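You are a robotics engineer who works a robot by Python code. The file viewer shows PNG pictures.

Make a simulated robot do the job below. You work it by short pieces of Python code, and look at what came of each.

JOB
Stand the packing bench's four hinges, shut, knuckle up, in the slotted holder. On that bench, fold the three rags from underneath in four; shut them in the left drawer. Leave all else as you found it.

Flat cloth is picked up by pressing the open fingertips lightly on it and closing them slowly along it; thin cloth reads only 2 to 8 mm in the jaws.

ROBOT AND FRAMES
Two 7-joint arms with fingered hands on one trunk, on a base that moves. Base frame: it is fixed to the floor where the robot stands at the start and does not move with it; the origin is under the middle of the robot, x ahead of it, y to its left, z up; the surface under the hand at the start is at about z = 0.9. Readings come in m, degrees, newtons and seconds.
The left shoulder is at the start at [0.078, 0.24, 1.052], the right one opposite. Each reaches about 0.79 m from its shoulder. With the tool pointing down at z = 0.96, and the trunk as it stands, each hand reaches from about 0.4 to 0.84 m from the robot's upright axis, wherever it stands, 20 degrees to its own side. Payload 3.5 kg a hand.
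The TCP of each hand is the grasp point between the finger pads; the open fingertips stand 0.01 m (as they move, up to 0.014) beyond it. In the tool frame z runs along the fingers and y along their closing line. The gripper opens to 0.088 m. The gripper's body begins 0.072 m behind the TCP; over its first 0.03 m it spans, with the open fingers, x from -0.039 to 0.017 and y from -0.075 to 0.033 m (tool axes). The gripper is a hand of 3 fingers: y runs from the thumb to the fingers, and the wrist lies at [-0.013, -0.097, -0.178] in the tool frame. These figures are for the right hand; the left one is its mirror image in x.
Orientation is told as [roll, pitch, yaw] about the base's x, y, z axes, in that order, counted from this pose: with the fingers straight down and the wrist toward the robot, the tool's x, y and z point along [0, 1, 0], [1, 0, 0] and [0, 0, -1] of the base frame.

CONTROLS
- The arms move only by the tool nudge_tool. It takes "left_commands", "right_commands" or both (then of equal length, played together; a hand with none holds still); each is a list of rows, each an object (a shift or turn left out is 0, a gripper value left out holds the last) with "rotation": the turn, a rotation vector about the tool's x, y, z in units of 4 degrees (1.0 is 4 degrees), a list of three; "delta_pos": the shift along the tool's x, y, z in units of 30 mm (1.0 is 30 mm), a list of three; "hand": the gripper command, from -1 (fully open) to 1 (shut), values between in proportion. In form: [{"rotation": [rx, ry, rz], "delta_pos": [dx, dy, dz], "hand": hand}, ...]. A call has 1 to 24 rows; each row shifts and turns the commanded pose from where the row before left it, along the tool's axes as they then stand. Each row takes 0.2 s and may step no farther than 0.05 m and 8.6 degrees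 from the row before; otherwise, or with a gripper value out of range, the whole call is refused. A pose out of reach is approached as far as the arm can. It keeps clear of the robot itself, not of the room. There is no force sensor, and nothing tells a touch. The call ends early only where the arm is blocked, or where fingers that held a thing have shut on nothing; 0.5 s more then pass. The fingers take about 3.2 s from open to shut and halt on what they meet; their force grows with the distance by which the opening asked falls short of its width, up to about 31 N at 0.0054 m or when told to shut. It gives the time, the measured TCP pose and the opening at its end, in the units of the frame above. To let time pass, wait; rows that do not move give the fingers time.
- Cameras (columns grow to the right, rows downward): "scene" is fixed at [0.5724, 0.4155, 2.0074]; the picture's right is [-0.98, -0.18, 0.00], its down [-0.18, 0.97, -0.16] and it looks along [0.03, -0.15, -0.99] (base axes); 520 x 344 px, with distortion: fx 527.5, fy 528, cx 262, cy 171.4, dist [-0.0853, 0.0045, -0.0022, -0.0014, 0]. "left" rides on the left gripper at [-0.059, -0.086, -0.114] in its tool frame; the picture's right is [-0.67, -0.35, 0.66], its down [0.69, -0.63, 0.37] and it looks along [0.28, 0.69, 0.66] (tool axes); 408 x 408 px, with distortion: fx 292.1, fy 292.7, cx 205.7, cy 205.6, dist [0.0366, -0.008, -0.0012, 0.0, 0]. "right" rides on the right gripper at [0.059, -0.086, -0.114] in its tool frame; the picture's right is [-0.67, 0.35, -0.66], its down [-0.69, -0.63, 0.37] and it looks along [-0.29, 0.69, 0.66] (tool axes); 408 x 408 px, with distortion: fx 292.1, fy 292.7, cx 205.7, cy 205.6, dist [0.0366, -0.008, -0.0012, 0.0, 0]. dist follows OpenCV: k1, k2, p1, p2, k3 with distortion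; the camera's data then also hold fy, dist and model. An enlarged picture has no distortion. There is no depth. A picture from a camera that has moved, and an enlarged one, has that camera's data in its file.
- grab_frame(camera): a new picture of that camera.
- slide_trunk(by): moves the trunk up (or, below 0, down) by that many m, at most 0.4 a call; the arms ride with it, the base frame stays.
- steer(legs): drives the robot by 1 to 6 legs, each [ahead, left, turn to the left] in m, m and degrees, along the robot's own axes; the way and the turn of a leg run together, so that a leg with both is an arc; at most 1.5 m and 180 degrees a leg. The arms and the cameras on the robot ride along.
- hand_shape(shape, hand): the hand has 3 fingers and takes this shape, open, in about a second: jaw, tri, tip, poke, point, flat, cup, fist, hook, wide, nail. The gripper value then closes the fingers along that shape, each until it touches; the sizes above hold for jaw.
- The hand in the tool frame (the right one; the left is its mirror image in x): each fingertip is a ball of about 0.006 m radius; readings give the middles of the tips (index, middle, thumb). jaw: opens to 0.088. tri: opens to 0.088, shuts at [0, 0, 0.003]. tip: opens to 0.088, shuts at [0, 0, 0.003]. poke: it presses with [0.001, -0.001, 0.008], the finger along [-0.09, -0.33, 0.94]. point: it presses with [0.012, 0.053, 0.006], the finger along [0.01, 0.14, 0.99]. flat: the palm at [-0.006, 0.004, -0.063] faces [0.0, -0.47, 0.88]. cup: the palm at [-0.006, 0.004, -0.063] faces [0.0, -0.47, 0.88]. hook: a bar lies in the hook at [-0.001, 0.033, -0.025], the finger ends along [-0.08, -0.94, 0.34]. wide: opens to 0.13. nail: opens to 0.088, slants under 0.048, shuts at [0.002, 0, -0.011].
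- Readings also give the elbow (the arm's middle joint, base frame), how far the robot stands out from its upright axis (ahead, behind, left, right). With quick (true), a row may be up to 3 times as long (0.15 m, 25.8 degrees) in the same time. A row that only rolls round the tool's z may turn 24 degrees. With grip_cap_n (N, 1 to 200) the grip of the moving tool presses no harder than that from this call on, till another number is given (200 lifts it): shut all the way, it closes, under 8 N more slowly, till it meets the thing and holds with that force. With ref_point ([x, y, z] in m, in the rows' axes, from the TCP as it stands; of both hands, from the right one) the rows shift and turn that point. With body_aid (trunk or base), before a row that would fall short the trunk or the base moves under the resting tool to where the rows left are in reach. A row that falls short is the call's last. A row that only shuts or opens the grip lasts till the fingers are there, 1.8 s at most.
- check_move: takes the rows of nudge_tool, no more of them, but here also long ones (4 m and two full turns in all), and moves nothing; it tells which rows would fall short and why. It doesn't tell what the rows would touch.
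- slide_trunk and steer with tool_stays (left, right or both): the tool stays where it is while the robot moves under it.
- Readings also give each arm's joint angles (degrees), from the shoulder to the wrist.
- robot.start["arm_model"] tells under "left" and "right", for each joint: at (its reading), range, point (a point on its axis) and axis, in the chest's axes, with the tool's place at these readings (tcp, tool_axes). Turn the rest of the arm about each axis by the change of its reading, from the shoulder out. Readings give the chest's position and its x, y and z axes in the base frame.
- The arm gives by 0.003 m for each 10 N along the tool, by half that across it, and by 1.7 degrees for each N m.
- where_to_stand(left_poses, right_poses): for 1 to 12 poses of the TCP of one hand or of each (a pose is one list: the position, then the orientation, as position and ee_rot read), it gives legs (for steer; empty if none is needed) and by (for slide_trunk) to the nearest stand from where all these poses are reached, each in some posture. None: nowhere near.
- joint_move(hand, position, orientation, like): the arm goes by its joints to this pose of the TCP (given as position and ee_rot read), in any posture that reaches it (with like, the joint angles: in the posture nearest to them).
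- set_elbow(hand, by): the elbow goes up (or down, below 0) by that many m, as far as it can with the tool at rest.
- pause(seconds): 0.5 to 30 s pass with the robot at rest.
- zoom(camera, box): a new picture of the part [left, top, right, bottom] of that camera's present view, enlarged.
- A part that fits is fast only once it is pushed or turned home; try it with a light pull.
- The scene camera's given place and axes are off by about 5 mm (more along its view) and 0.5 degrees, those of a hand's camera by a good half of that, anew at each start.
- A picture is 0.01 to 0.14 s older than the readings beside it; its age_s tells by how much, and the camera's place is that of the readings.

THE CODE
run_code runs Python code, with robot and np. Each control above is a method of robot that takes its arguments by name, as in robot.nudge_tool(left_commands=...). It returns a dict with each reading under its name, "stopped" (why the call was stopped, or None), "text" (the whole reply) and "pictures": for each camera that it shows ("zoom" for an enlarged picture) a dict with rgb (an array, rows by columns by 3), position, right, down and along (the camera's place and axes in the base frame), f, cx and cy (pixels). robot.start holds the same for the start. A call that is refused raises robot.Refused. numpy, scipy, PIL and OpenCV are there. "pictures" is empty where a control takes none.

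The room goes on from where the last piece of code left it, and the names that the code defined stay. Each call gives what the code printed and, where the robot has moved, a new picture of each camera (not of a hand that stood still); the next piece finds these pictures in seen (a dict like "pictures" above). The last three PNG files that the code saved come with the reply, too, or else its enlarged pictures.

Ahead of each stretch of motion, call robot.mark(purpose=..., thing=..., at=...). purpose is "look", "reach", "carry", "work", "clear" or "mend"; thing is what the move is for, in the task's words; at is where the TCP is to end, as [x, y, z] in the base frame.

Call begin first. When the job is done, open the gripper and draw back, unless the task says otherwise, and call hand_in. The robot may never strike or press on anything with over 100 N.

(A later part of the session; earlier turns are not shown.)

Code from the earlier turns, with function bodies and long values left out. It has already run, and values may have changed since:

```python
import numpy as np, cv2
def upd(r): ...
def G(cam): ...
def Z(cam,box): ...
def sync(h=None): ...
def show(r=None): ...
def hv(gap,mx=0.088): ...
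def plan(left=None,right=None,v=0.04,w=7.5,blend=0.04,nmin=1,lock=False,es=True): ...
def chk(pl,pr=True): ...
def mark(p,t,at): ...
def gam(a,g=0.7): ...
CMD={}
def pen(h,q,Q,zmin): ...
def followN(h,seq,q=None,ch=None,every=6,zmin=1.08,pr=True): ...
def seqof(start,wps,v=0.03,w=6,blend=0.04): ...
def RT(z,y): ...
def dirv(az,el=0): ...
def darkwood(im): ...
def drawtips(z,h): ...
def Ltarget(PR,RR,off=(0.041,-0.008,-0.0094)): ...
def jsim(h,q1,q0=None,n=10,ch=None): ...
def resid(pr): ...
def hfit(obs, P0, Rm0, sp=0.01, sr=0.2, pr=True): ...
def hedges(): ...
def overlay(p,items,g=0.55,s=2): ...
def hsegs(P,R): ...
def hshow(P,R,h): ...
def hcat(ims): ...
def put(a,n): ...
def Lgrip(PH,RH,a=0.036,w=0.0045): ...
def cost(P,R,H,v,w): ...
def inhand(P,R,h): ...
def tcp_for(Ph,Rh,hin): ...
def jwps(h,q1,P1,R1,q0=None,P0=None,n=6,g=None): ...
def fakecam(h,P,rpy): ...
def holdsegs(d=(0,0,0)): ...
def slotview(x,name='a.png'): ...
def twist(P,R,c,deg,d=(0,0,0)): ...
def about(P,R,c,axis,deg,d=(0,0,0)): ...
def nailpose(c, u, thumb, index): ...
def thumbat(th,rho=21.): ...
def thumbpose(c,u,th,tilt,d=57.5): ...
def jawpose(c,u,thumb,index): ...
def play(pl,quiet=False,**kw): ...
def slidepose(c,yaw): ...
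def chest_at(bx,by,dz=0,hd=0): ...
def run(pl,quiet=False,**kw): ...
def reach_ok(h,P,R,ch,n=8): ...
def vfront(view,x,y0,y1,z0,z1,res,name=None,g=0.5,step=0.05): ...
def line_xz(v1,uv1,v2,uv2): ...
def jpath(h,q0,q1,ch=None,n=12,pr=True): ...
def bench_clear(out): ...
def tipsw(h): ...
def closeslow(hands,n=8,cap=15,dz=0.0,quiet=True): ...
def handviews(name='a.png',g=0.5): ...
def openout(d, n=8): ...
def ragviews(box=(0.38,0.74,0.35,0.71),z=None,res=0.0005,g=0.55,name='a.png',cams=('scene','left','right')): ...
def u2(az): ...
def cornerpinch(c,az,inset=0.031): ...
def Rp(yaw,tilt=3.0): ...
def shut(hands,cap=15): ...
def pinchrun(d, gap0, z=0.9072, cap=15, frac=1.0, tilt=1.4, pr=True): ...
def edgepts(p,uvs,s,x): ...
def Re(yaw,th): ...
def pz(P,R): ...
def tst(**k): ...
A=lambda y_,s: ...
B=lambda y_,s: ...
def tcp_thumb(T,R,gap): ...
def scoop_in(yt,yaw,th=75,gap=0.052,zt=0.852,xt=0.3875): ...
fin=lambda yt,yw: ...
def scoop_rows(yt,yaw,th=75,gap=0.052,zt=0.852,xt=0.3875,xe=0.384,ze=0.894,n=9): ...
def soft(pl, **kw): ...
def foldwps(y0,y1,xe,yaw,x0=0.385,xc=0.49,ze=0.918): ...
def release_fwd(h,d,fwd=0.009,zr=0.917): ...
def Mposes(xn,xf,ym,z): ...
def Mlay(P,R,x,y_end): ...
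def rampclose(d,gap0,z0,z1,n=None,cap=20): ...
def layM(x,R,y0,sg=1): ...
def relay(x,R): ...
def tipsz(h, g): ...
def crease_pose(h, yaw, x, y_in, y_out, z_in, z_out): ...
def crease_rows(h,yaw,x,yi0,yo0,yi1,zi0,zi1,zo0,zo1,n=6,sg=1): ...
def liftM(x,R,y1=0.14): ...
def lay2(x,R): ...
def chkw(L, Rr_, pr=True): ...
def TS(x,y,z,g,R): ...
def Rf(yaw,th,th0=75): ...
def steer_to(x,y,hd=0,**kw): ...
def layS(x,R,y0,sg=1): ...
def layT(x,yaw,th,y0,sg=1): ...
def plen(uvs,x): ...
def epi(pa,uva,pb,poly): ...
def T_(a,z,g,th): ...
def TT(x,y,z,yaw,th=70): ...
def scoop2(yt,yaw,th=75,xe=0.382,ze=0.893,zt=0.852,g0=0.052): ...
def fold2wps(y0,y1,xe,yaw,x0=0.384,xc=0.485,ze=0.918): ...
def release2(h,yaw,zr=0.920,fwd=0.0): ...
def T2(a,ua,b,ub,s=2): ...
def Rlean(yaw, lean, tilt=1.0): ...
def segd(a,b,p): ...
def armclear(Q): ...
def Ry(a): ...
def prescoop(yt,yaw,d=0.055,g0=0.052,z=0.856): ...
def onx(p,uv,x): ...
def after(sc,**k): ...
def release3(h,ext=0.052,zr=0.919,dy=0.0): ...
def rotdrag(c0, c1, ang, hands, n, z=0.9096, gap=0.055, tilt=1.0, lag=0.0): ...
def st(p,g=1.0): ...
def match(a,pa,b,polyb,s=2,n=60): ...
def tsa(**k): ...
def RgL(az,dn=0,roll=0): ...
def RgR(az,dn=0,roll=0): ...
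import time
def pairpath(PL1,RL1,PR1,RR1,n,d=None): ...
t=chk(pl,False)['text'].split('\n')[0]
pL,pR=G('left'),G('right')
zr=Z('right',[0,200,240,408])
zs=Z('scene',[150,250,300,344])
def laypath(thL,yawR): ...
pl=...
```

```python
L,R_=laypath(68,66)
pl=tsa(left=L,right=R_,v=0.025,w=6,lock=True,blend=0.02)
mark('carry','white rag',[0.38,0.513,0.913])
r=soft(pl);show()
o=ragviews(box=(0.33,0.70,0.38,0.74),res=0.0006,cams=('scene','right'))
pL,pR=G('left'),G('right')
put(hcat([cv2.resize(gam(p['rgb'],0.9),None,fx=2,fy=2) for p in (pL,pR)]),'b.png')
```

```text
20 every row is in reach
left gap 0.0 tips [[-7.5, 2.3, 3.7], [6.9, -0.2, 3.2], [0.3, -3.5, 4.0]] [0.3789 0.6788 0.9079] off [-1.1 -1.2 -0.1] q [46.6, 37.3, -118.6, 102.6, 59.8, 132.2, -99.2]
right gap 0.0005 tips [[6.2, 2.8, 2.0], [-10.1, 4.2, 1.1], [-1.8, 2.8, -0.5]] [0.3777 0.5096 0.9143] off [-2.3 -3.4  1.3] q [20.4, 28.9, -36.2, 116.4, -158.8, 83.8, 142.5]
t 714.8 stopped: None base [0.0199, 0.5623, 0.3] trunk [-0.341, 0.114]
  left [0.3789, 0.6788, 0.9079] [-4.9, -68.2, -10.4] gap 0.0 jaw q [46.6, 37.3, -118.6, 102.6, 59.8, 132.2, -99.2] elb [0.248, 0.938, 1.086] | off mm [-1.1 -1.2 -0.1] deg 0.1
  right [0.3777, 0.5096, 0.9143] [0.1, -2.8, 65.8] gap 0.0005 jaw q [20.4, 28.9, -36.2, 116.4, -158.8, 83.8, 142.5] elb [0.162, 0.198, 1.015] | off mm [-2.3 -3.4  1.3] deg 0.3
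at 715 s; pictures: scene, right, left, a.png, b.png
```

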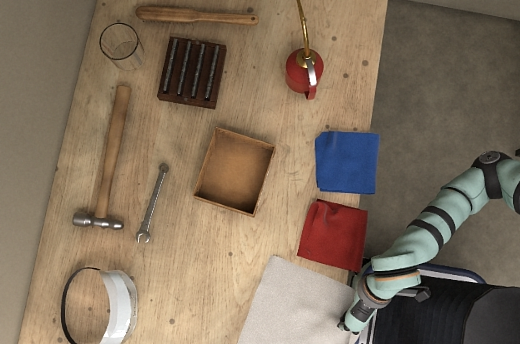

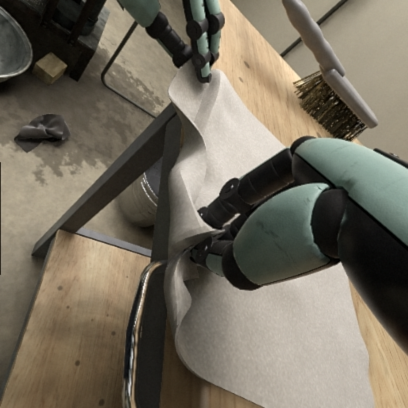

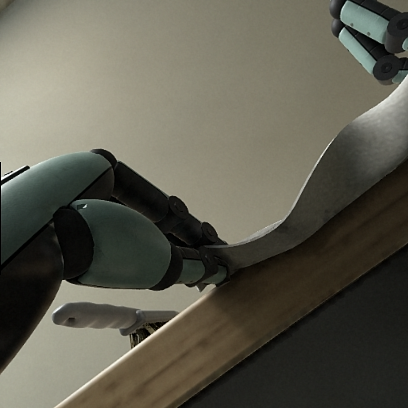

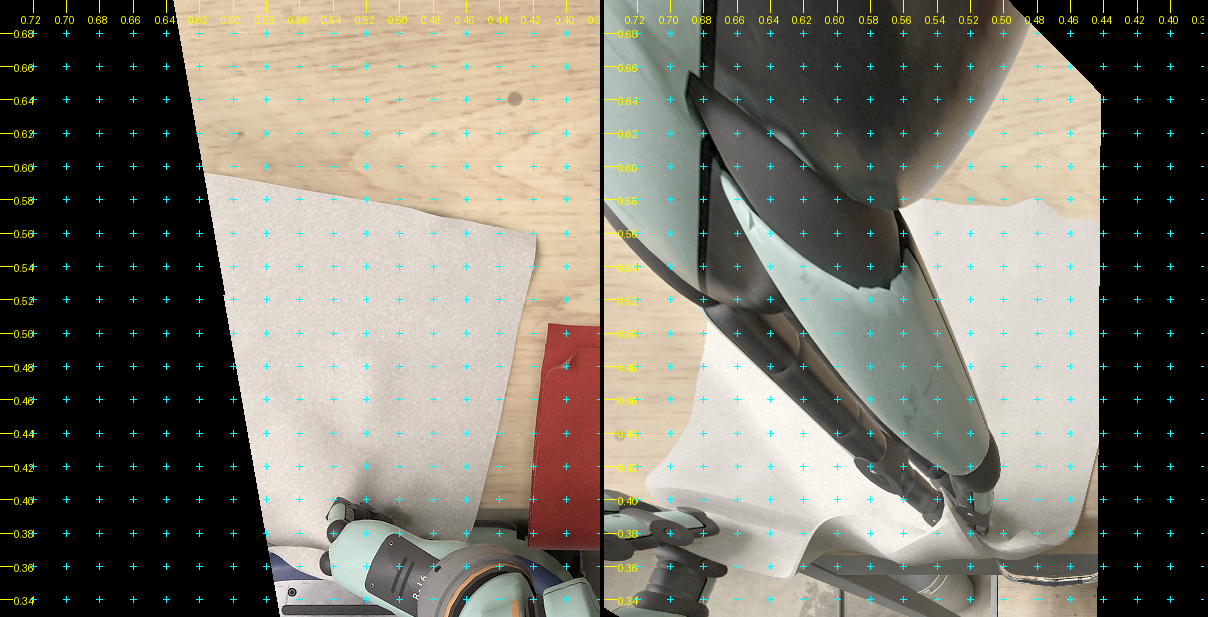

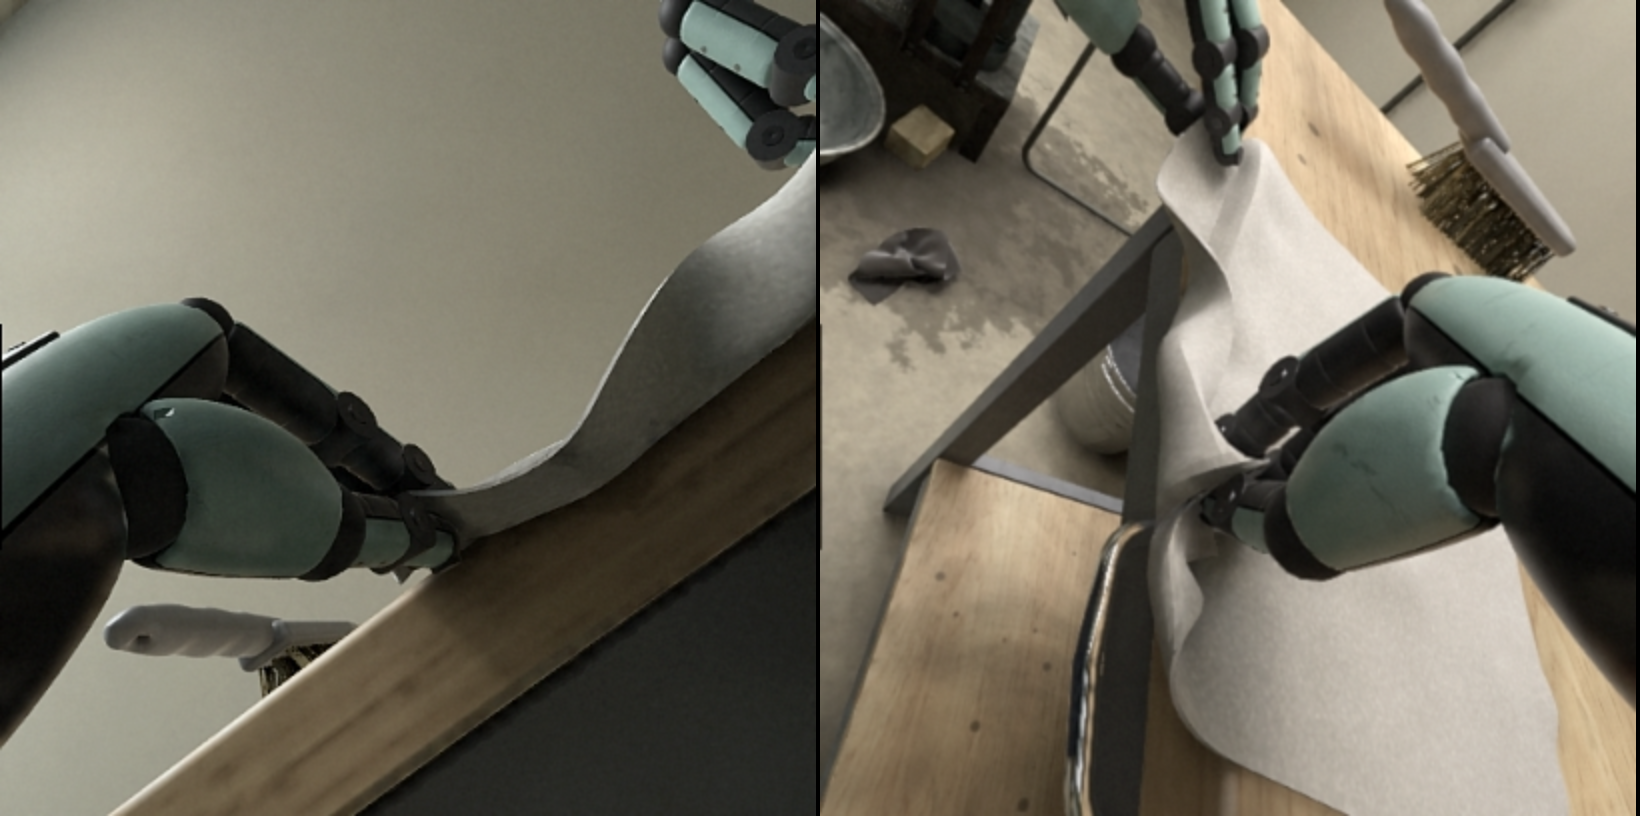

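```python
P,R=CMD['right'];P=P.copy();s=[]
u=-R[:,1]*np.array([1,1,0])
for i,g_ in enumerate([0.008,0.014,0.020,0.026,0.032,0.038]):
    s.append((P+u*(g_/2-0.002)+np.array([-0.003,0,0.0005])*i,R,hv(g_)))
g=hv(0.055)
p2=after({'right':s},right=[(s[-1][0]+[-0.012,-0.008,0.035],R,hv(0.045)),([0.43,0.49,0.965],Rp(64,1),g),([0.515,0.495,0.935],Rp(62,1),g)],v=0.035,w=7,blend=0.02)
pl={'right':s+p2['right']};t=chk(pl,False)['text'].split('\n')[0];print(len(pl['right']),t);assert t.startswith('every')
mark('clear','white rag',[0.515,0.495,0.935])
r=soft(pl,grip_cap_n=200);show()
o=ragviews(box=(0.33,0.70,0.38,0.74),res=0.0006,cams=('scene','right'))
pL,pR=G('left'),G('right')
put(hcat([cv2.resize(gam(p['rgb'],0.9),None,fx=2,fy=2) for p in (pL,pR)]),'b.png')
```

```text
14 every row is in reach
right gap 0.0559 tips [[5.7, 32.9, 3.0], [-9.8, 33.8, 2.7], [0.7, -35.1, 3.0]] [0.5122 0.4916 0.936 ] off [-2.8 -3.4  1. ] q [38.0, 24.9, -30.5, 89.4, -149.7, 84.1, 133.4]
t 718.4 stopped: None base [0.0199, 0.5623, 0.3] trunk [-0.341, 0.114]
  left [0.3789, 0.679, 0.9081] [-5.0, -68.1, -10.3] gap 0.0 jaw q [46.6, 37.4, -118.6, 102.7, 59.8, 132.1, -99.3] elb [0.248, 0.938, 1.086] | off mm [-1.1 -1.   0.1] deg 0.1
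  right [0.5122, 0.4916, 0.936] [0.2, -0.6, 61.9] gap 0.0559 jaw q [38.0, 24.9, -30.5, 89.4, -149.7, 84.1, 133.4] elb [0.248, 0.232, 1.058] | off mm [-2.8 -3.4  1. ] deg 0.5
at 718 s; pictures: scene, right, a.png, b.png
```

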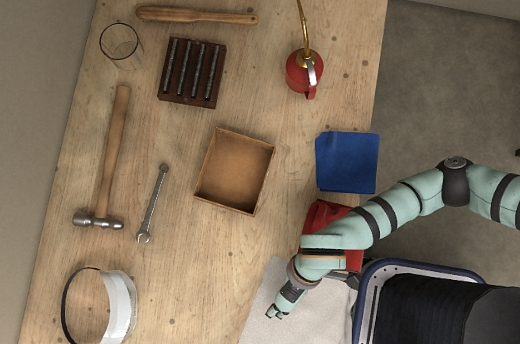

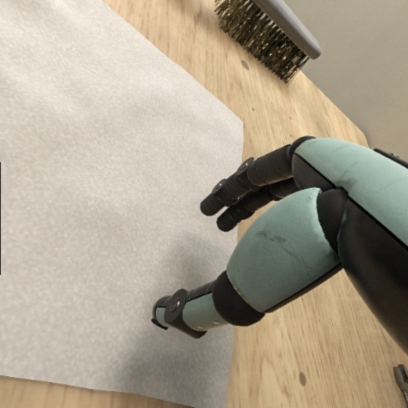

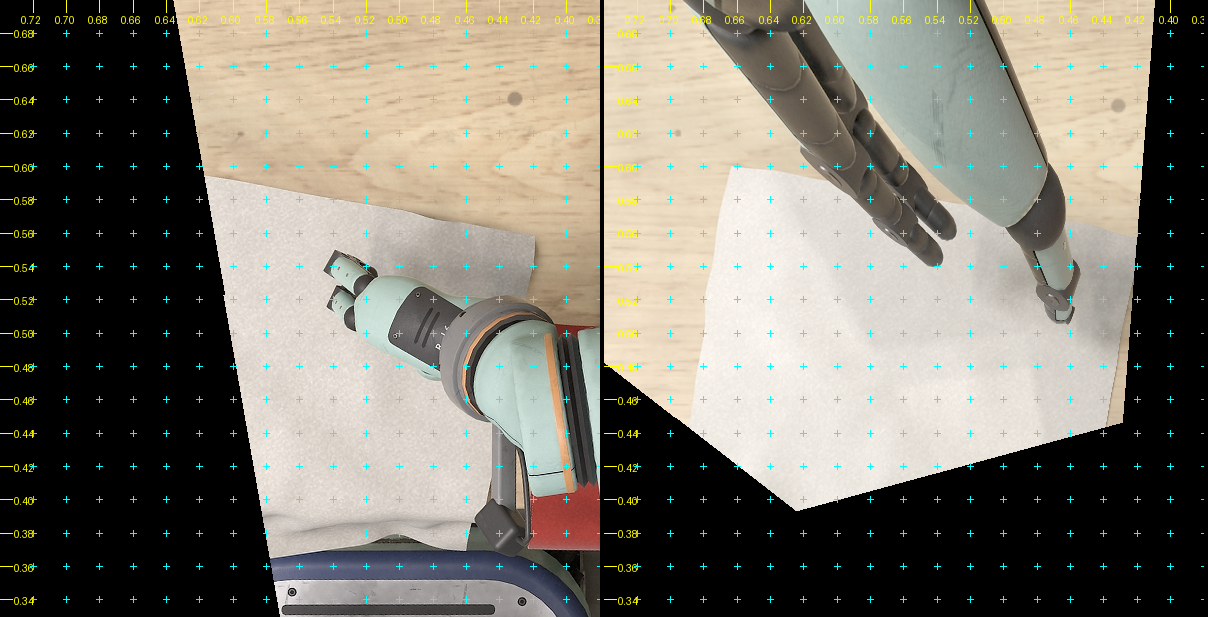

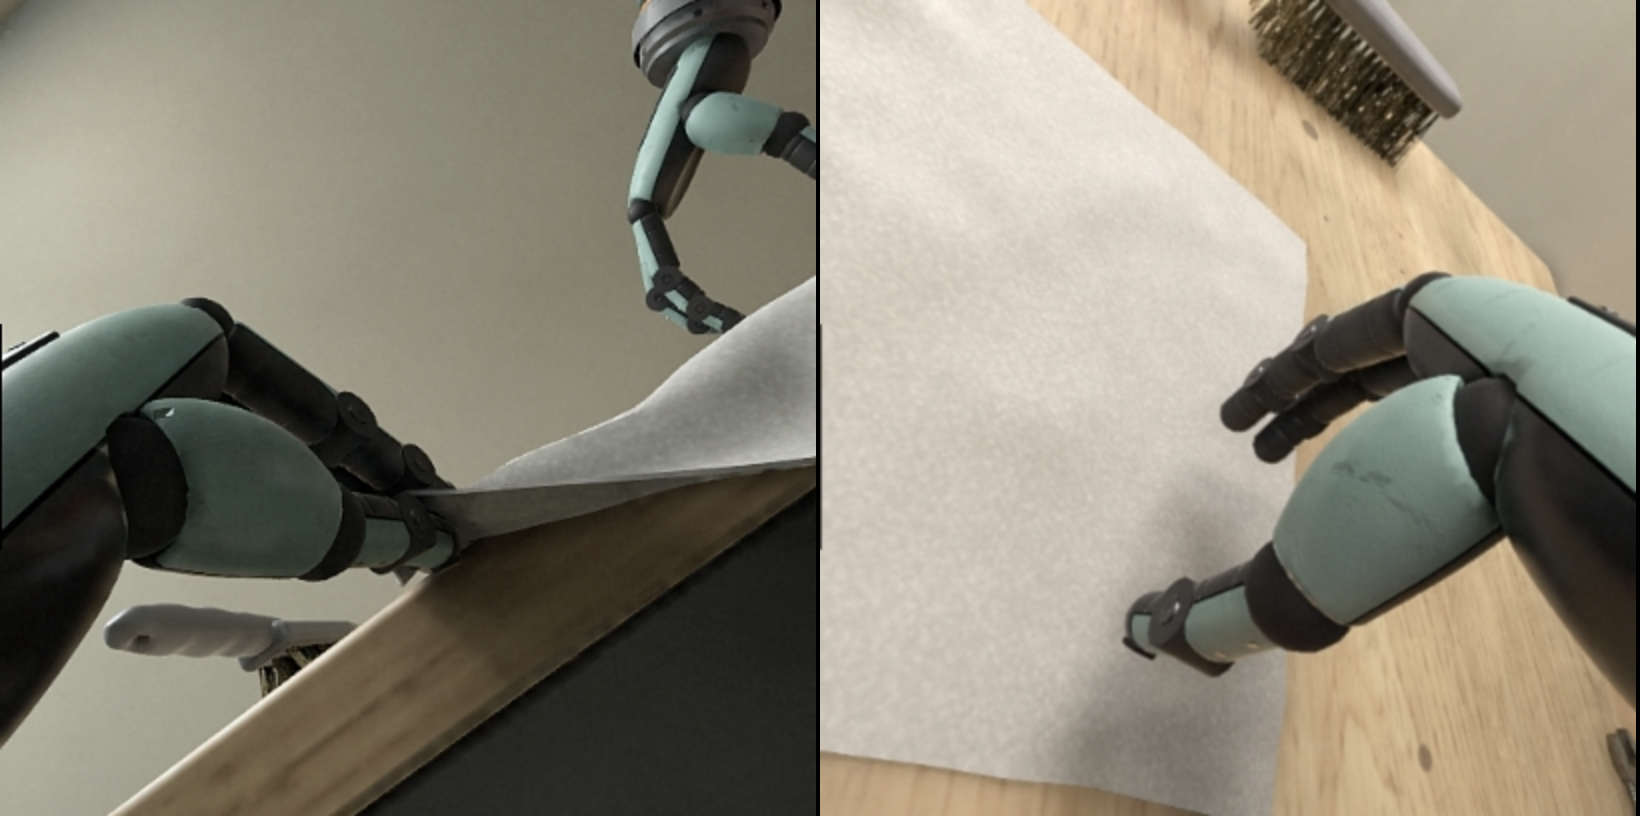

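```python
g=hv(0.055);P,R=CMD['right'];P=P.copy();Pl,Rl=CMD['left'];Pl=Pl.copy()
sr=[(np.array([P[0],P[1],z]),R,g) for z in (0.922,0.913,0.9092)];sl=[(Pl+[0,0,z],Rl,1.0) for z in (0.003,0.007,0.010)]
piv0=np.array([0.380,0.680]);piv1=np.array([0.392,0.672])
rd=rotdrag(piv0,piv1,10,{'right':(P[:2]-piv0,62)},7,z=0.9092)
for i,x in enumerate(rd['right']):
    t=(i+1)/7;sl.append((np.r_[piv0+(piv1-piv0)*t,0.918],Rl,1.0))
sr+=rd['right'];Pe,Re_,_=sr[-1]
sr+=[(Pe,Re_,g),(Pe+[0,0,0.008],Re_,g),(Pe+[-0.01,-0.005,0.035],Re_,g)];sl+=[sl[-1]]*3
pl={'left':sl,'right':sr};t=chk(pl,False)['text'].split('\n')[0];print(len(sr),t);assert t.startswith('every')
mark('work','white rag',list(Pe))
r=soft({'left':sl,'right':sr});show()
o=ragviews(box=(0.33,0.70,0.38,0.74),res=0.0006,cams=('scene','right'))
```

```text
13 every row is in reach
left gap 0.0 tips [[-7.5, 2.3, 3.7], [6.9, -0.2, 3.2], [0.3, -3.5, 4.0]] [0.3908 0.6714 0.9181] off [-1.2 -0.6  0.1] q [48.6, 37.1, -117.9, 103.8, 62.5, 130.8, -99.1]
right gap 0.0554 tips [[5.7, 32.9, 3.0], [-9.0, 34.2, 3.1], [0.7, -35.1, 3.0]] [0.5455 0.5048 0.9453] off [-1.6 -3.5  1.1] q [46.9, 22.7, -31.9, 75.3, -139.8, 84.0, 118.6]
t 722.2 stopped: None base [0.0199, 0.5623, 0.3] trunk [-0.341, 0.114]
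  left [0.3908, 0.6714, 0.9181] [-5.0, -68.2, -10.3] gap 0.0 jaw q [48.6, 37.1, -117.9, 103.8, 62.5, 130.8, -99.1] elb [0.257, 0.935, 1.093] | off mm [-1.2 -0.6  0.1] deg 0.1
  right [0.5455, 0.5048, 0.9453] [-0.1, -0.8, 71.9] gap 0.0554 jaw q [46.9, 22.7, -31.9, 75.3, -139.8, 84.0, 118.6] elb [0.283, 0.254, 1.087] | off mm [-1.6 -3.5  1.1] deg 0.2
at 722 s; pictures: scene, right, left, a.png
```

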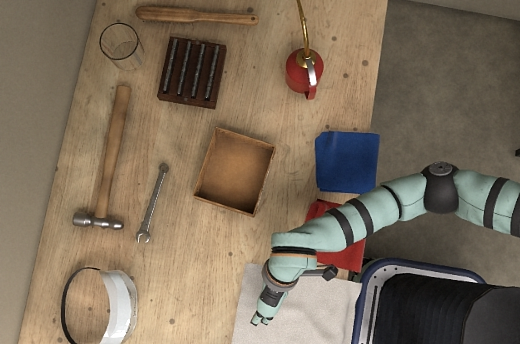

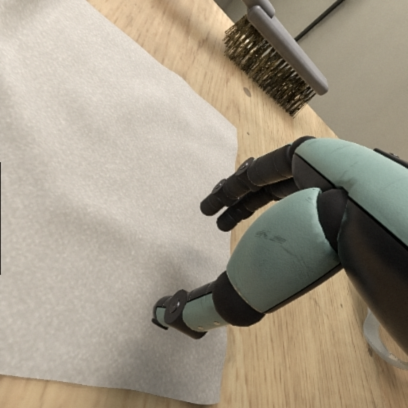

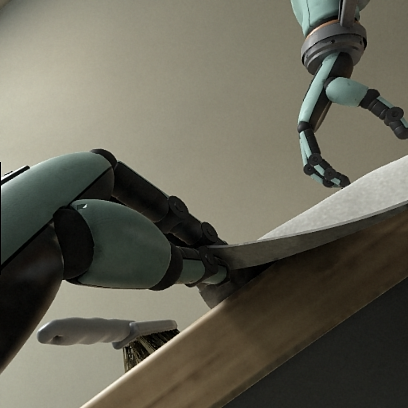

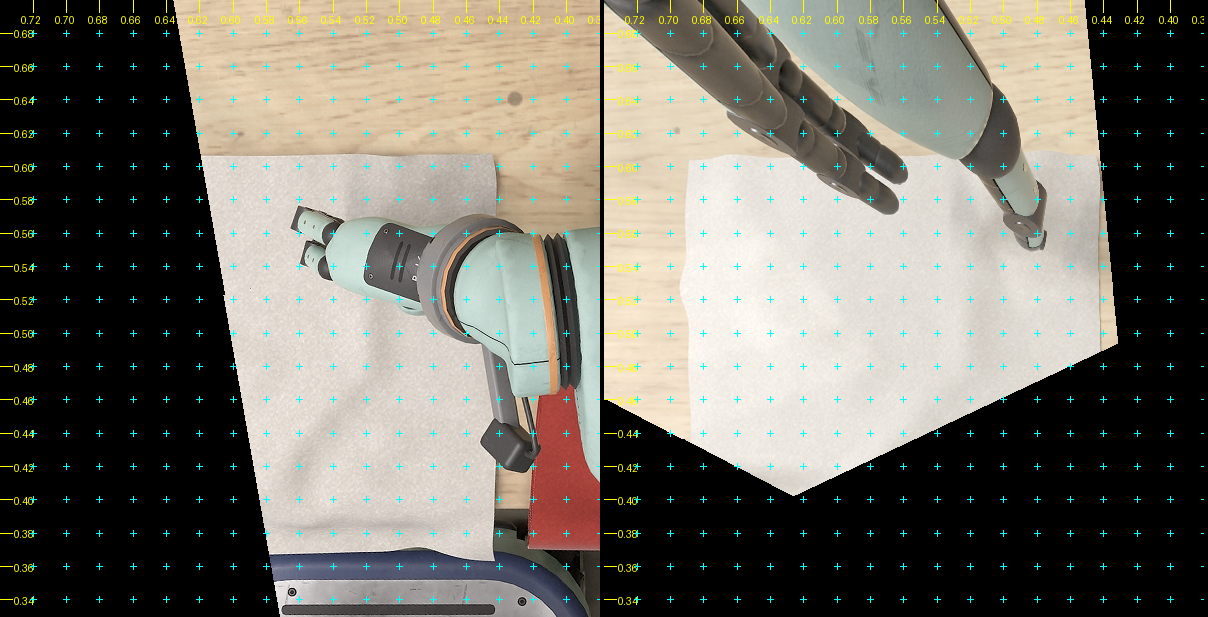

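```python
ytr=0.456;g=hv(0.052);aR=prescoop(ytr,15)
for nm,R_ in {'a':[([0.50,0.48,0.97],Re(60,12),g),([0.41,0.455,0.975],Re(38,38),g),([0.345,0.44,0.935],Re(20,64),g),aR],
              'b':[([0.50,0.48,0.97],Re(45,0),g),([0.42,0.455,0.975],Re(15,15),g),([0.345,0.44,0.945],Re(12,55),g),aR],
              'c':[([0.50,0.48,0.98],Re(65,35),g),([0.41,0.455,0.975],Re(45,62),g),([0.345,0.44,0.935],Re(22,72),g),aR]}.items():
    pl=plan(right=R_,v=0.04,w=7.5,blend=0.03)
    sc={'right':scoop2(ytr,15)}
    fp=after(sc,right=foldwps(ytr,ytr,0.578,15),v=0.018,w=6,lock=True)
    tot={'right':pl['right'][1::2]+[sc['right'][3],sc['right'][-1]]+fp['right'][1::2]}
    print(nm,len(pl['right']),chk(pl,False)['text'].split('\n')[0][:170]);print('   ',chk(tot,False)['text'].split('\n')[0][:170])
    globals()['plR_'+nm]=pl
fw=plan(left=foldwps(0.671,0.671,0.58,-15,x0=0.396)[1:],v=0.018,w=6,lock=True)
print(chk(fw,False)['text'].split('\n')[0][:200])
```

```text
a 14 every row is in reach
    every row is in reach
b 18 right hand would fall short: row 6, 7, 8, 9, 11 (row 6: joint 5, 7 at its end (1 is at the shoulder); short by 0.016 m and 7.0 degrees; another posture of the arm reaches
    every row is in reach
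c 15 every row is in reach
    every row is in reach
left hand would fall short: row 11, 12, 13, 14, 15, 16 (row 11: joint 5, 7 at its end (1 is at the shoulder); short by 0.016 m and 6.0 degrees; another posture of the arm reaches the last pose; with b
at 722 s; pictures: scene
```

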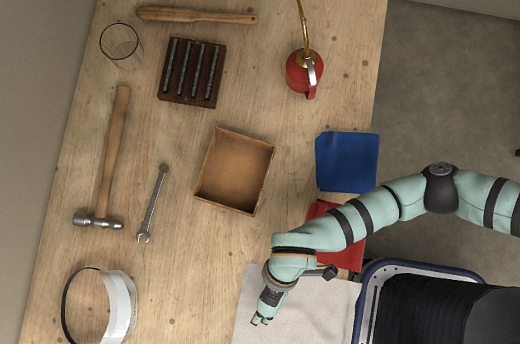

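```python
mark('reach','white rag',list(aR[0]))
r=soft(plR_c)
upd(robot.set_elbow(hand='left',by=-0.16));show()
fw=plan(left=foldwps(0.671,0.671,0.58,-15,x0=0.396)[1:],v=0.018,w=6,lock=True)
print(chk(fw,False)['text'].split('\n')[0][:200])
pL,pR=G('left'),G('right')
put(hcat([cv2.resize(gam(p['rgb'],0.8),None,fx=2,fy=2) for p in (pL,pR)]),'b.png')
```

```text
right gap 0.0531 tips [[4.9, 32.2, 2.3], [-9.9, 32.2, 2.9], [0.8, -32.9, 2.9]] [0.3422 0.4398 0.8893] off [-2.7 -3.6  1.5] q [-27.6, 0.2, -16.3, 92.9, -27.9, 55.2, -7.5]
t 728.9 stopped: None base [0.0199, 0.5623, 0.3] trunk [-0.341, 0.114]
  left [0.3893, 0.671, 0.9181] [-4.7, -68.0, -10.7] gap 0.0 jaw q [-8.8, 26.7, -44.1, 102.9, 45.6, 47.3, -57.3] elb [-0.001, 0.919, 0.99] | off mm [-2.7 -1.   0.1] deg 0.2
  right [0.3408, 0.4398, 0.89] [0.1, -75.0, 15.0] gap 0.0531 jaw q [-27.6, 0.3, -16.3, 92.9, -27.9, 55.0, -7.3] elb [-0.089, 0.333, 0.99] | off mm [-4.1 -3.6  2.2] deg 0.1
every row is in reach
at 729 s; pictures: scene, right, b.png
```

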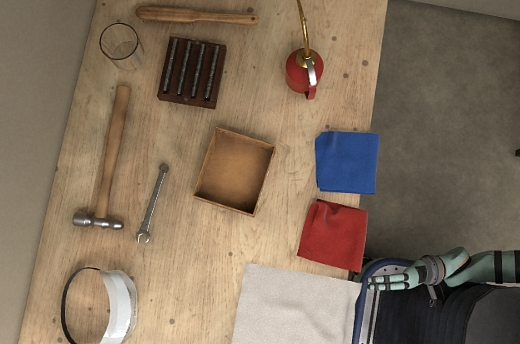

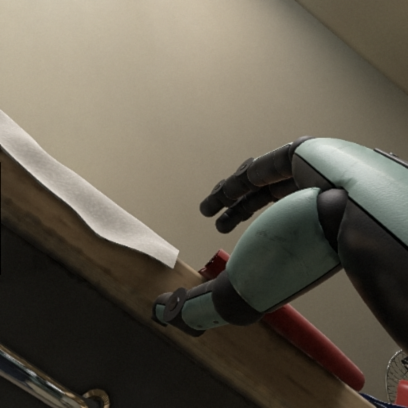

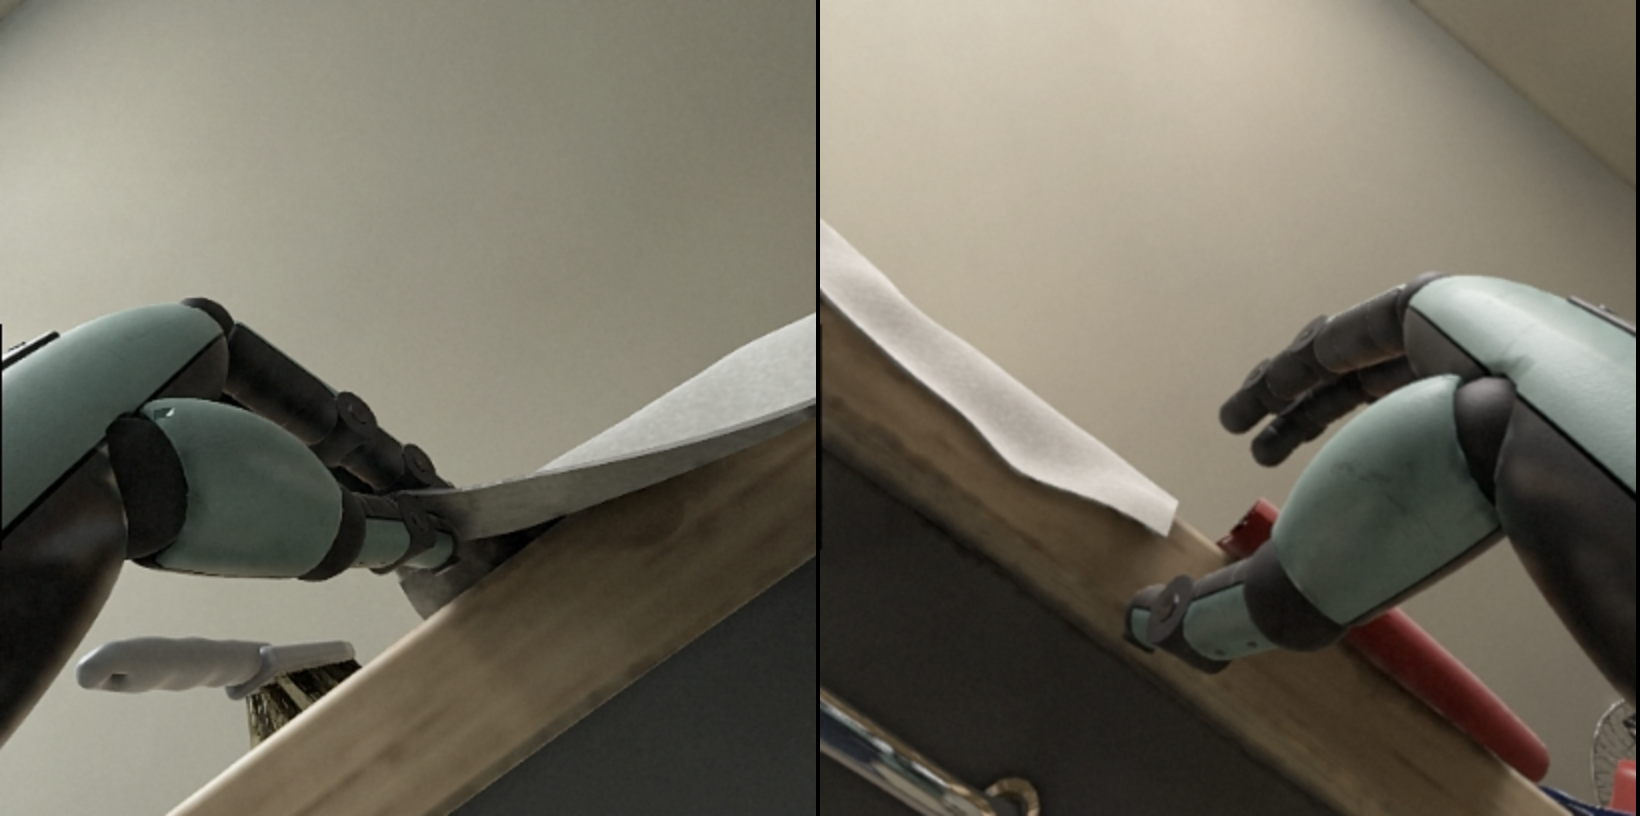

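```python
sync()
print('bend',onx(pR,((1178-820)/2,500/2),0.393),'tip',onx(pR,((1168-820)/2,536/2),0.366))
ytr=0.4575
sc={'right':scoop2(ytr,15)};t=chk(sc,False)['text'].split('\n')[0];print(t);assert t.startswith('every')
r=soft(sc,grip_cap_n=15)
zl,zr=handviews('b.png',g=0.8)
o=ragviews(box=(0.33,0.68,0.38,0.66),res=0.0005,cams=('scene',))
```

```text
bend [0.393      0.44509133 0.90745438] tip [0.366      0.44370921 0.8869641 ]
every row is in reach
right gap 0.0 tips [[6.8, 4.3, 4.2], [-9.9, 4.1, 4.6], [-1.3, -6.7, 4.3]] [0.3819 0.4578 0.9017] off [-0.1  0.3  0.1] q [-21.4, -0.7, -17.9, 92.0, -22.3, 48.4, -9.6]
at 733 s; pictures: scene, right, b.png, a.png
```

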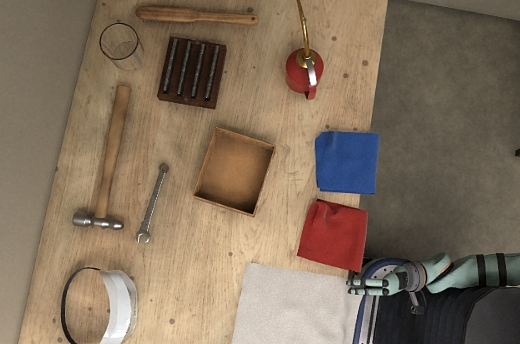

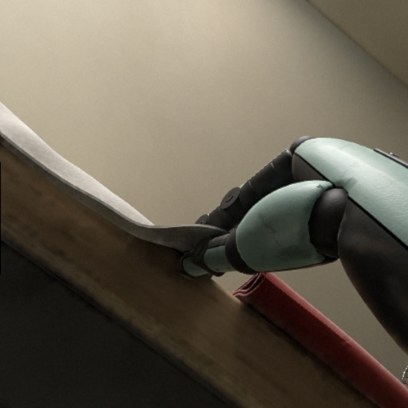

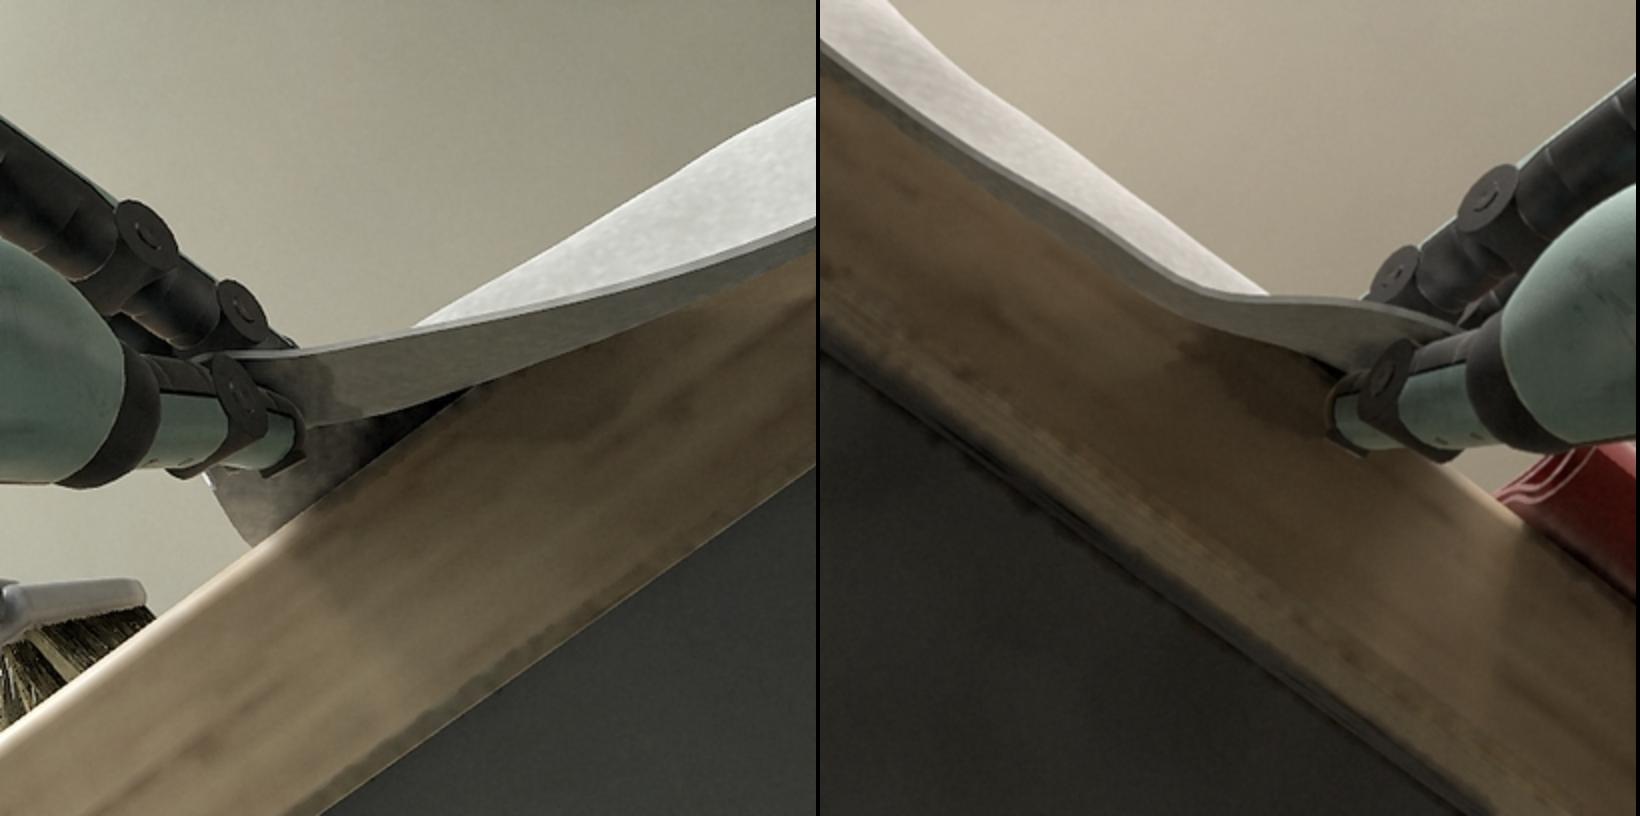

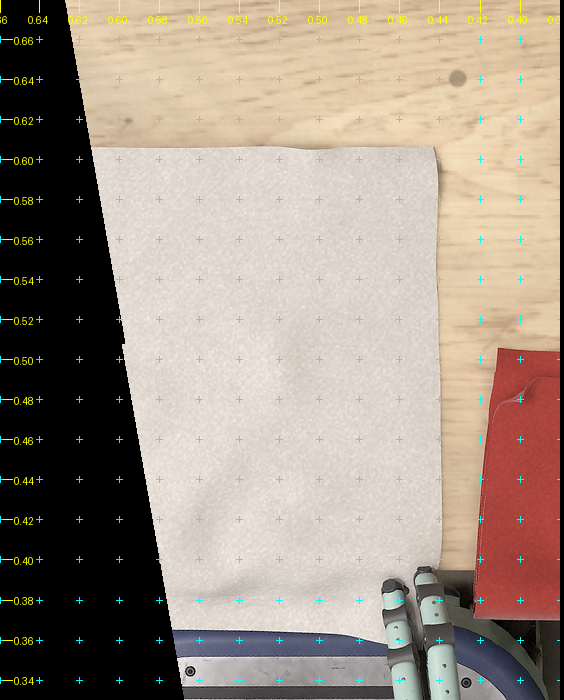

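```python
wl=foldwps(0.671,0.671,0.579,-15,xc=0.487);wl[0]=([0.394,0.671,0.928],Re(-15,66))
fp=tsa(left=wl,right=foldwps(ytr,0.460,0.574,15,xc=0.483),v=0.018,w=6,lock=True)
mark('work','white rag',list(fp['left'][-1][0]))
r=soft(fp);show()
zl,zr=handviews('b.png',g=0.9)
o=ragviews(box=(0.44,0.68,0.40,0.74),res=0.0006,g=1.0)
```

```text
18 every row is in reach
left gap 0.0 tips [[-7.3, 4.0, 3.6], [6.9, 0.4, 3.9], [0.3, -3.5, 4.0]] [0.5773 0.6717 0.9227] off [2.3 0.7 0.7] q [43.7, 13.6, -22.0, 74.1, 52.4, -97.8, 44.8]
right gap 0.0 tips [[4.9, 2.7, 4.3], [-11.4, 2.4, 4.9], [-2.4, -5.2, 4.5]] [0.572  0.4597 0.9211] off [ 2.  -0.3 -0.9] q [43.0, 11.7, -21.3, 74.8, 50.8, -99.4, 46.0]
t 738.2 stopped: None base [0.02, 0.5623, 0.3] trunk [-0.341, 0.114]
  left [0.5773, 0.6717, 0.9227] [-0.1, 11.8, -15.1] gap 0.0 jaw q [43.7, 13.6, -22.0, 74.1, 52.4, -97.8, 44.8] elb [0.271, 0.83, 1.065] | off mm [2.3 0.7 0.7] deg 0.2
  right [0.572, 0.4597, 0.9211] [-0.1, 12.2, 14.7] gap 0.0 jaw q [43.0, 11.7, -21.3, 74.8, 50.8, -99.4, 46.0] elb [0.268, 0.3, 1.06] | off mm [ 2.  -0.3 -0.9] deg 0.4
at 738 s; pictures: scene, right, left, b.png, a.png
```

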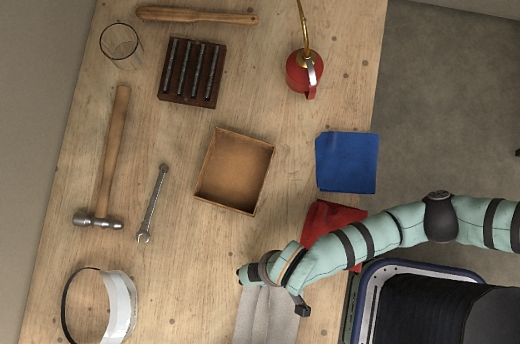

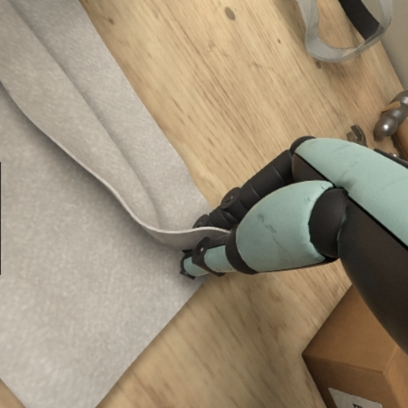

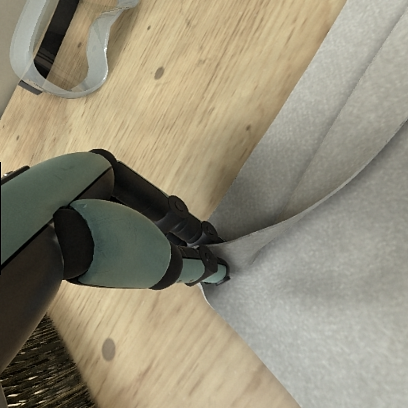

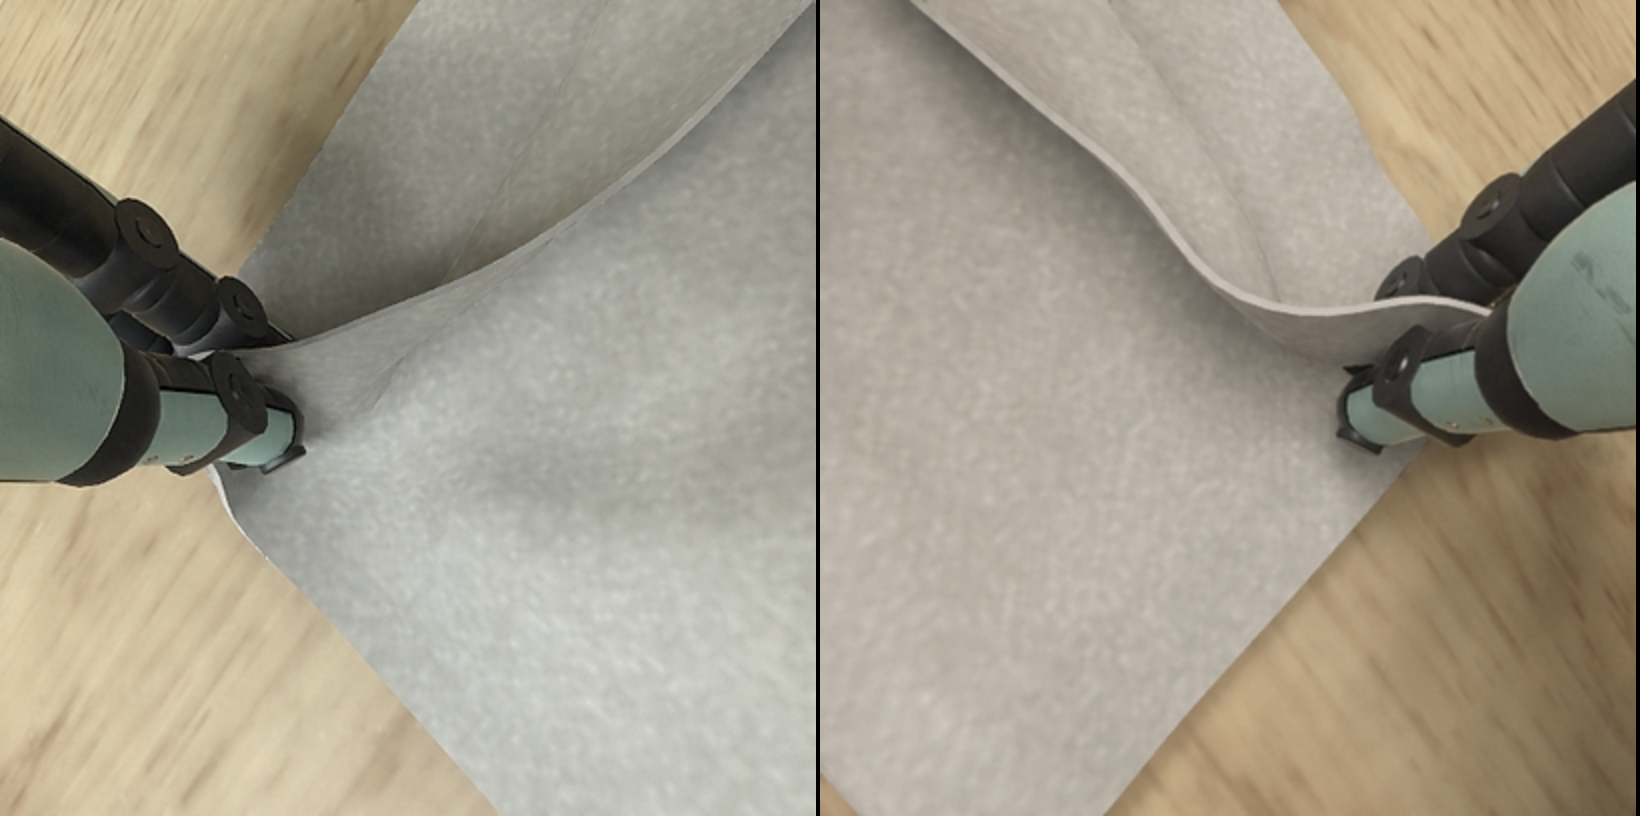

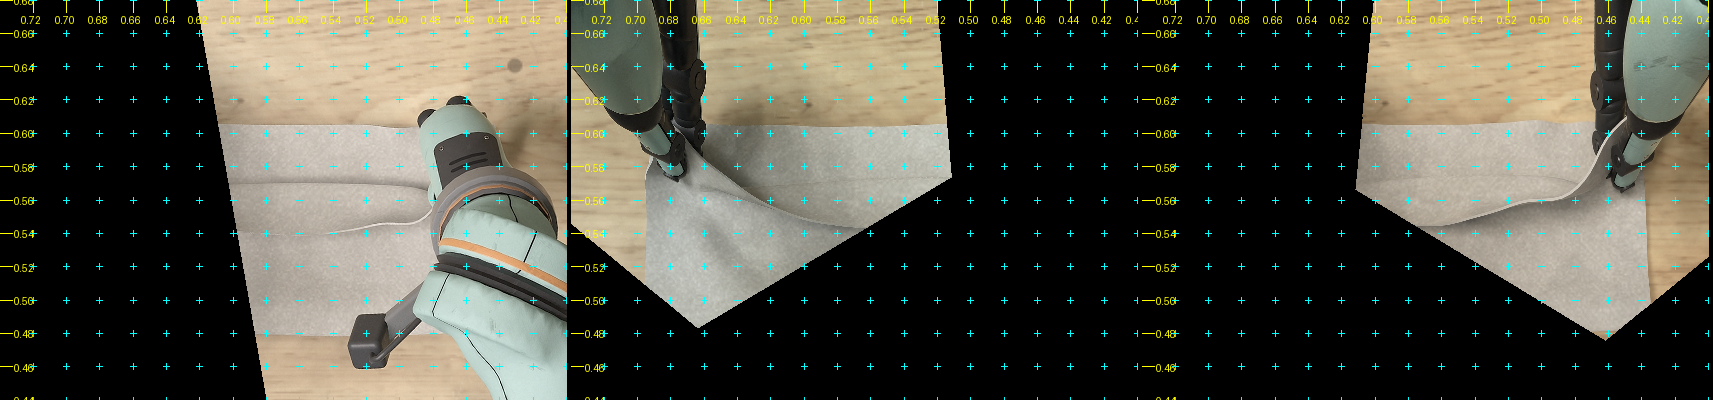

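```python
sync()
pl=tsa(left=[([0.580,0.674,0.928],Re(-12,-28)),([0.584,0.675,0.924],Re(-10,-42))],right=[([0.575,0.457,0.928],Re(12,-28)),([0.579,0.456,0.924],Re(10,-42))],v=0.018,w=6,lock=True)
r=soft(pl);show()
pL,pR=G('left'),G('right')
put(hcat([cv2.resize(gam(p['rgb'],0.9),None,fx=2,fy=2) for p in (pL,pR)]),'b.png')
o=ragviews(box=(0.44,0.68,0.40,0.74),res=0.0006,g=1.0)
```

```text
7 every row is in reach
left gap 0.0 tips [[-6.9, 4.9, 3.4], [6.9, 0.4, 3.9], [-0.2, -3.9, 2.7]] [0.5847 0.6746 0.9251] off [ 0.7 -0.4  1.1] q [74.6, 4.9, -22.6, 13.7, 64.4, -98.3, 35.6]
right gap 0.0 tips [[4.9, 2.7, 4.3], [-11.4, 2.4, 4.9], [-2.4, -5.2, 4.5]] [0.5796 0.4554 0.9247] off [ 0.6 -0.6  0.7] q [77.5, 3.1, -23.0, 7.4, 64.7, -95.7, 33.4]
t 740.2 stopped: None base [0.0199, 0.5623, 0.3] trunk [-0.341, 0.114]
  left [0.5847, 0.6746, 0.9251] [0.2, 38.0, -10.3] gap 0.0 jaw q [74.6, 4.9, -22.6, 13.7, 64.4, -98.3, 35.6] elb [0.343, 0.741, 1.196] | off mm [ 0.7 -0.4  1.1] deg 4.0
  right [0.5796, 0.4554, 0.9247] [0.0, 39.0, 10.4] gap 0.0 jaw q [77.5, 3.1, -23.0, 7.4, 64.7, -95.7, 33.4] elb [0.344, 0.395, 1.209] | off mm [ 0.6 -0.6  0.7] deg 3.0
at 740 s; pictures: scene, right, left, b.png, a.png
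```

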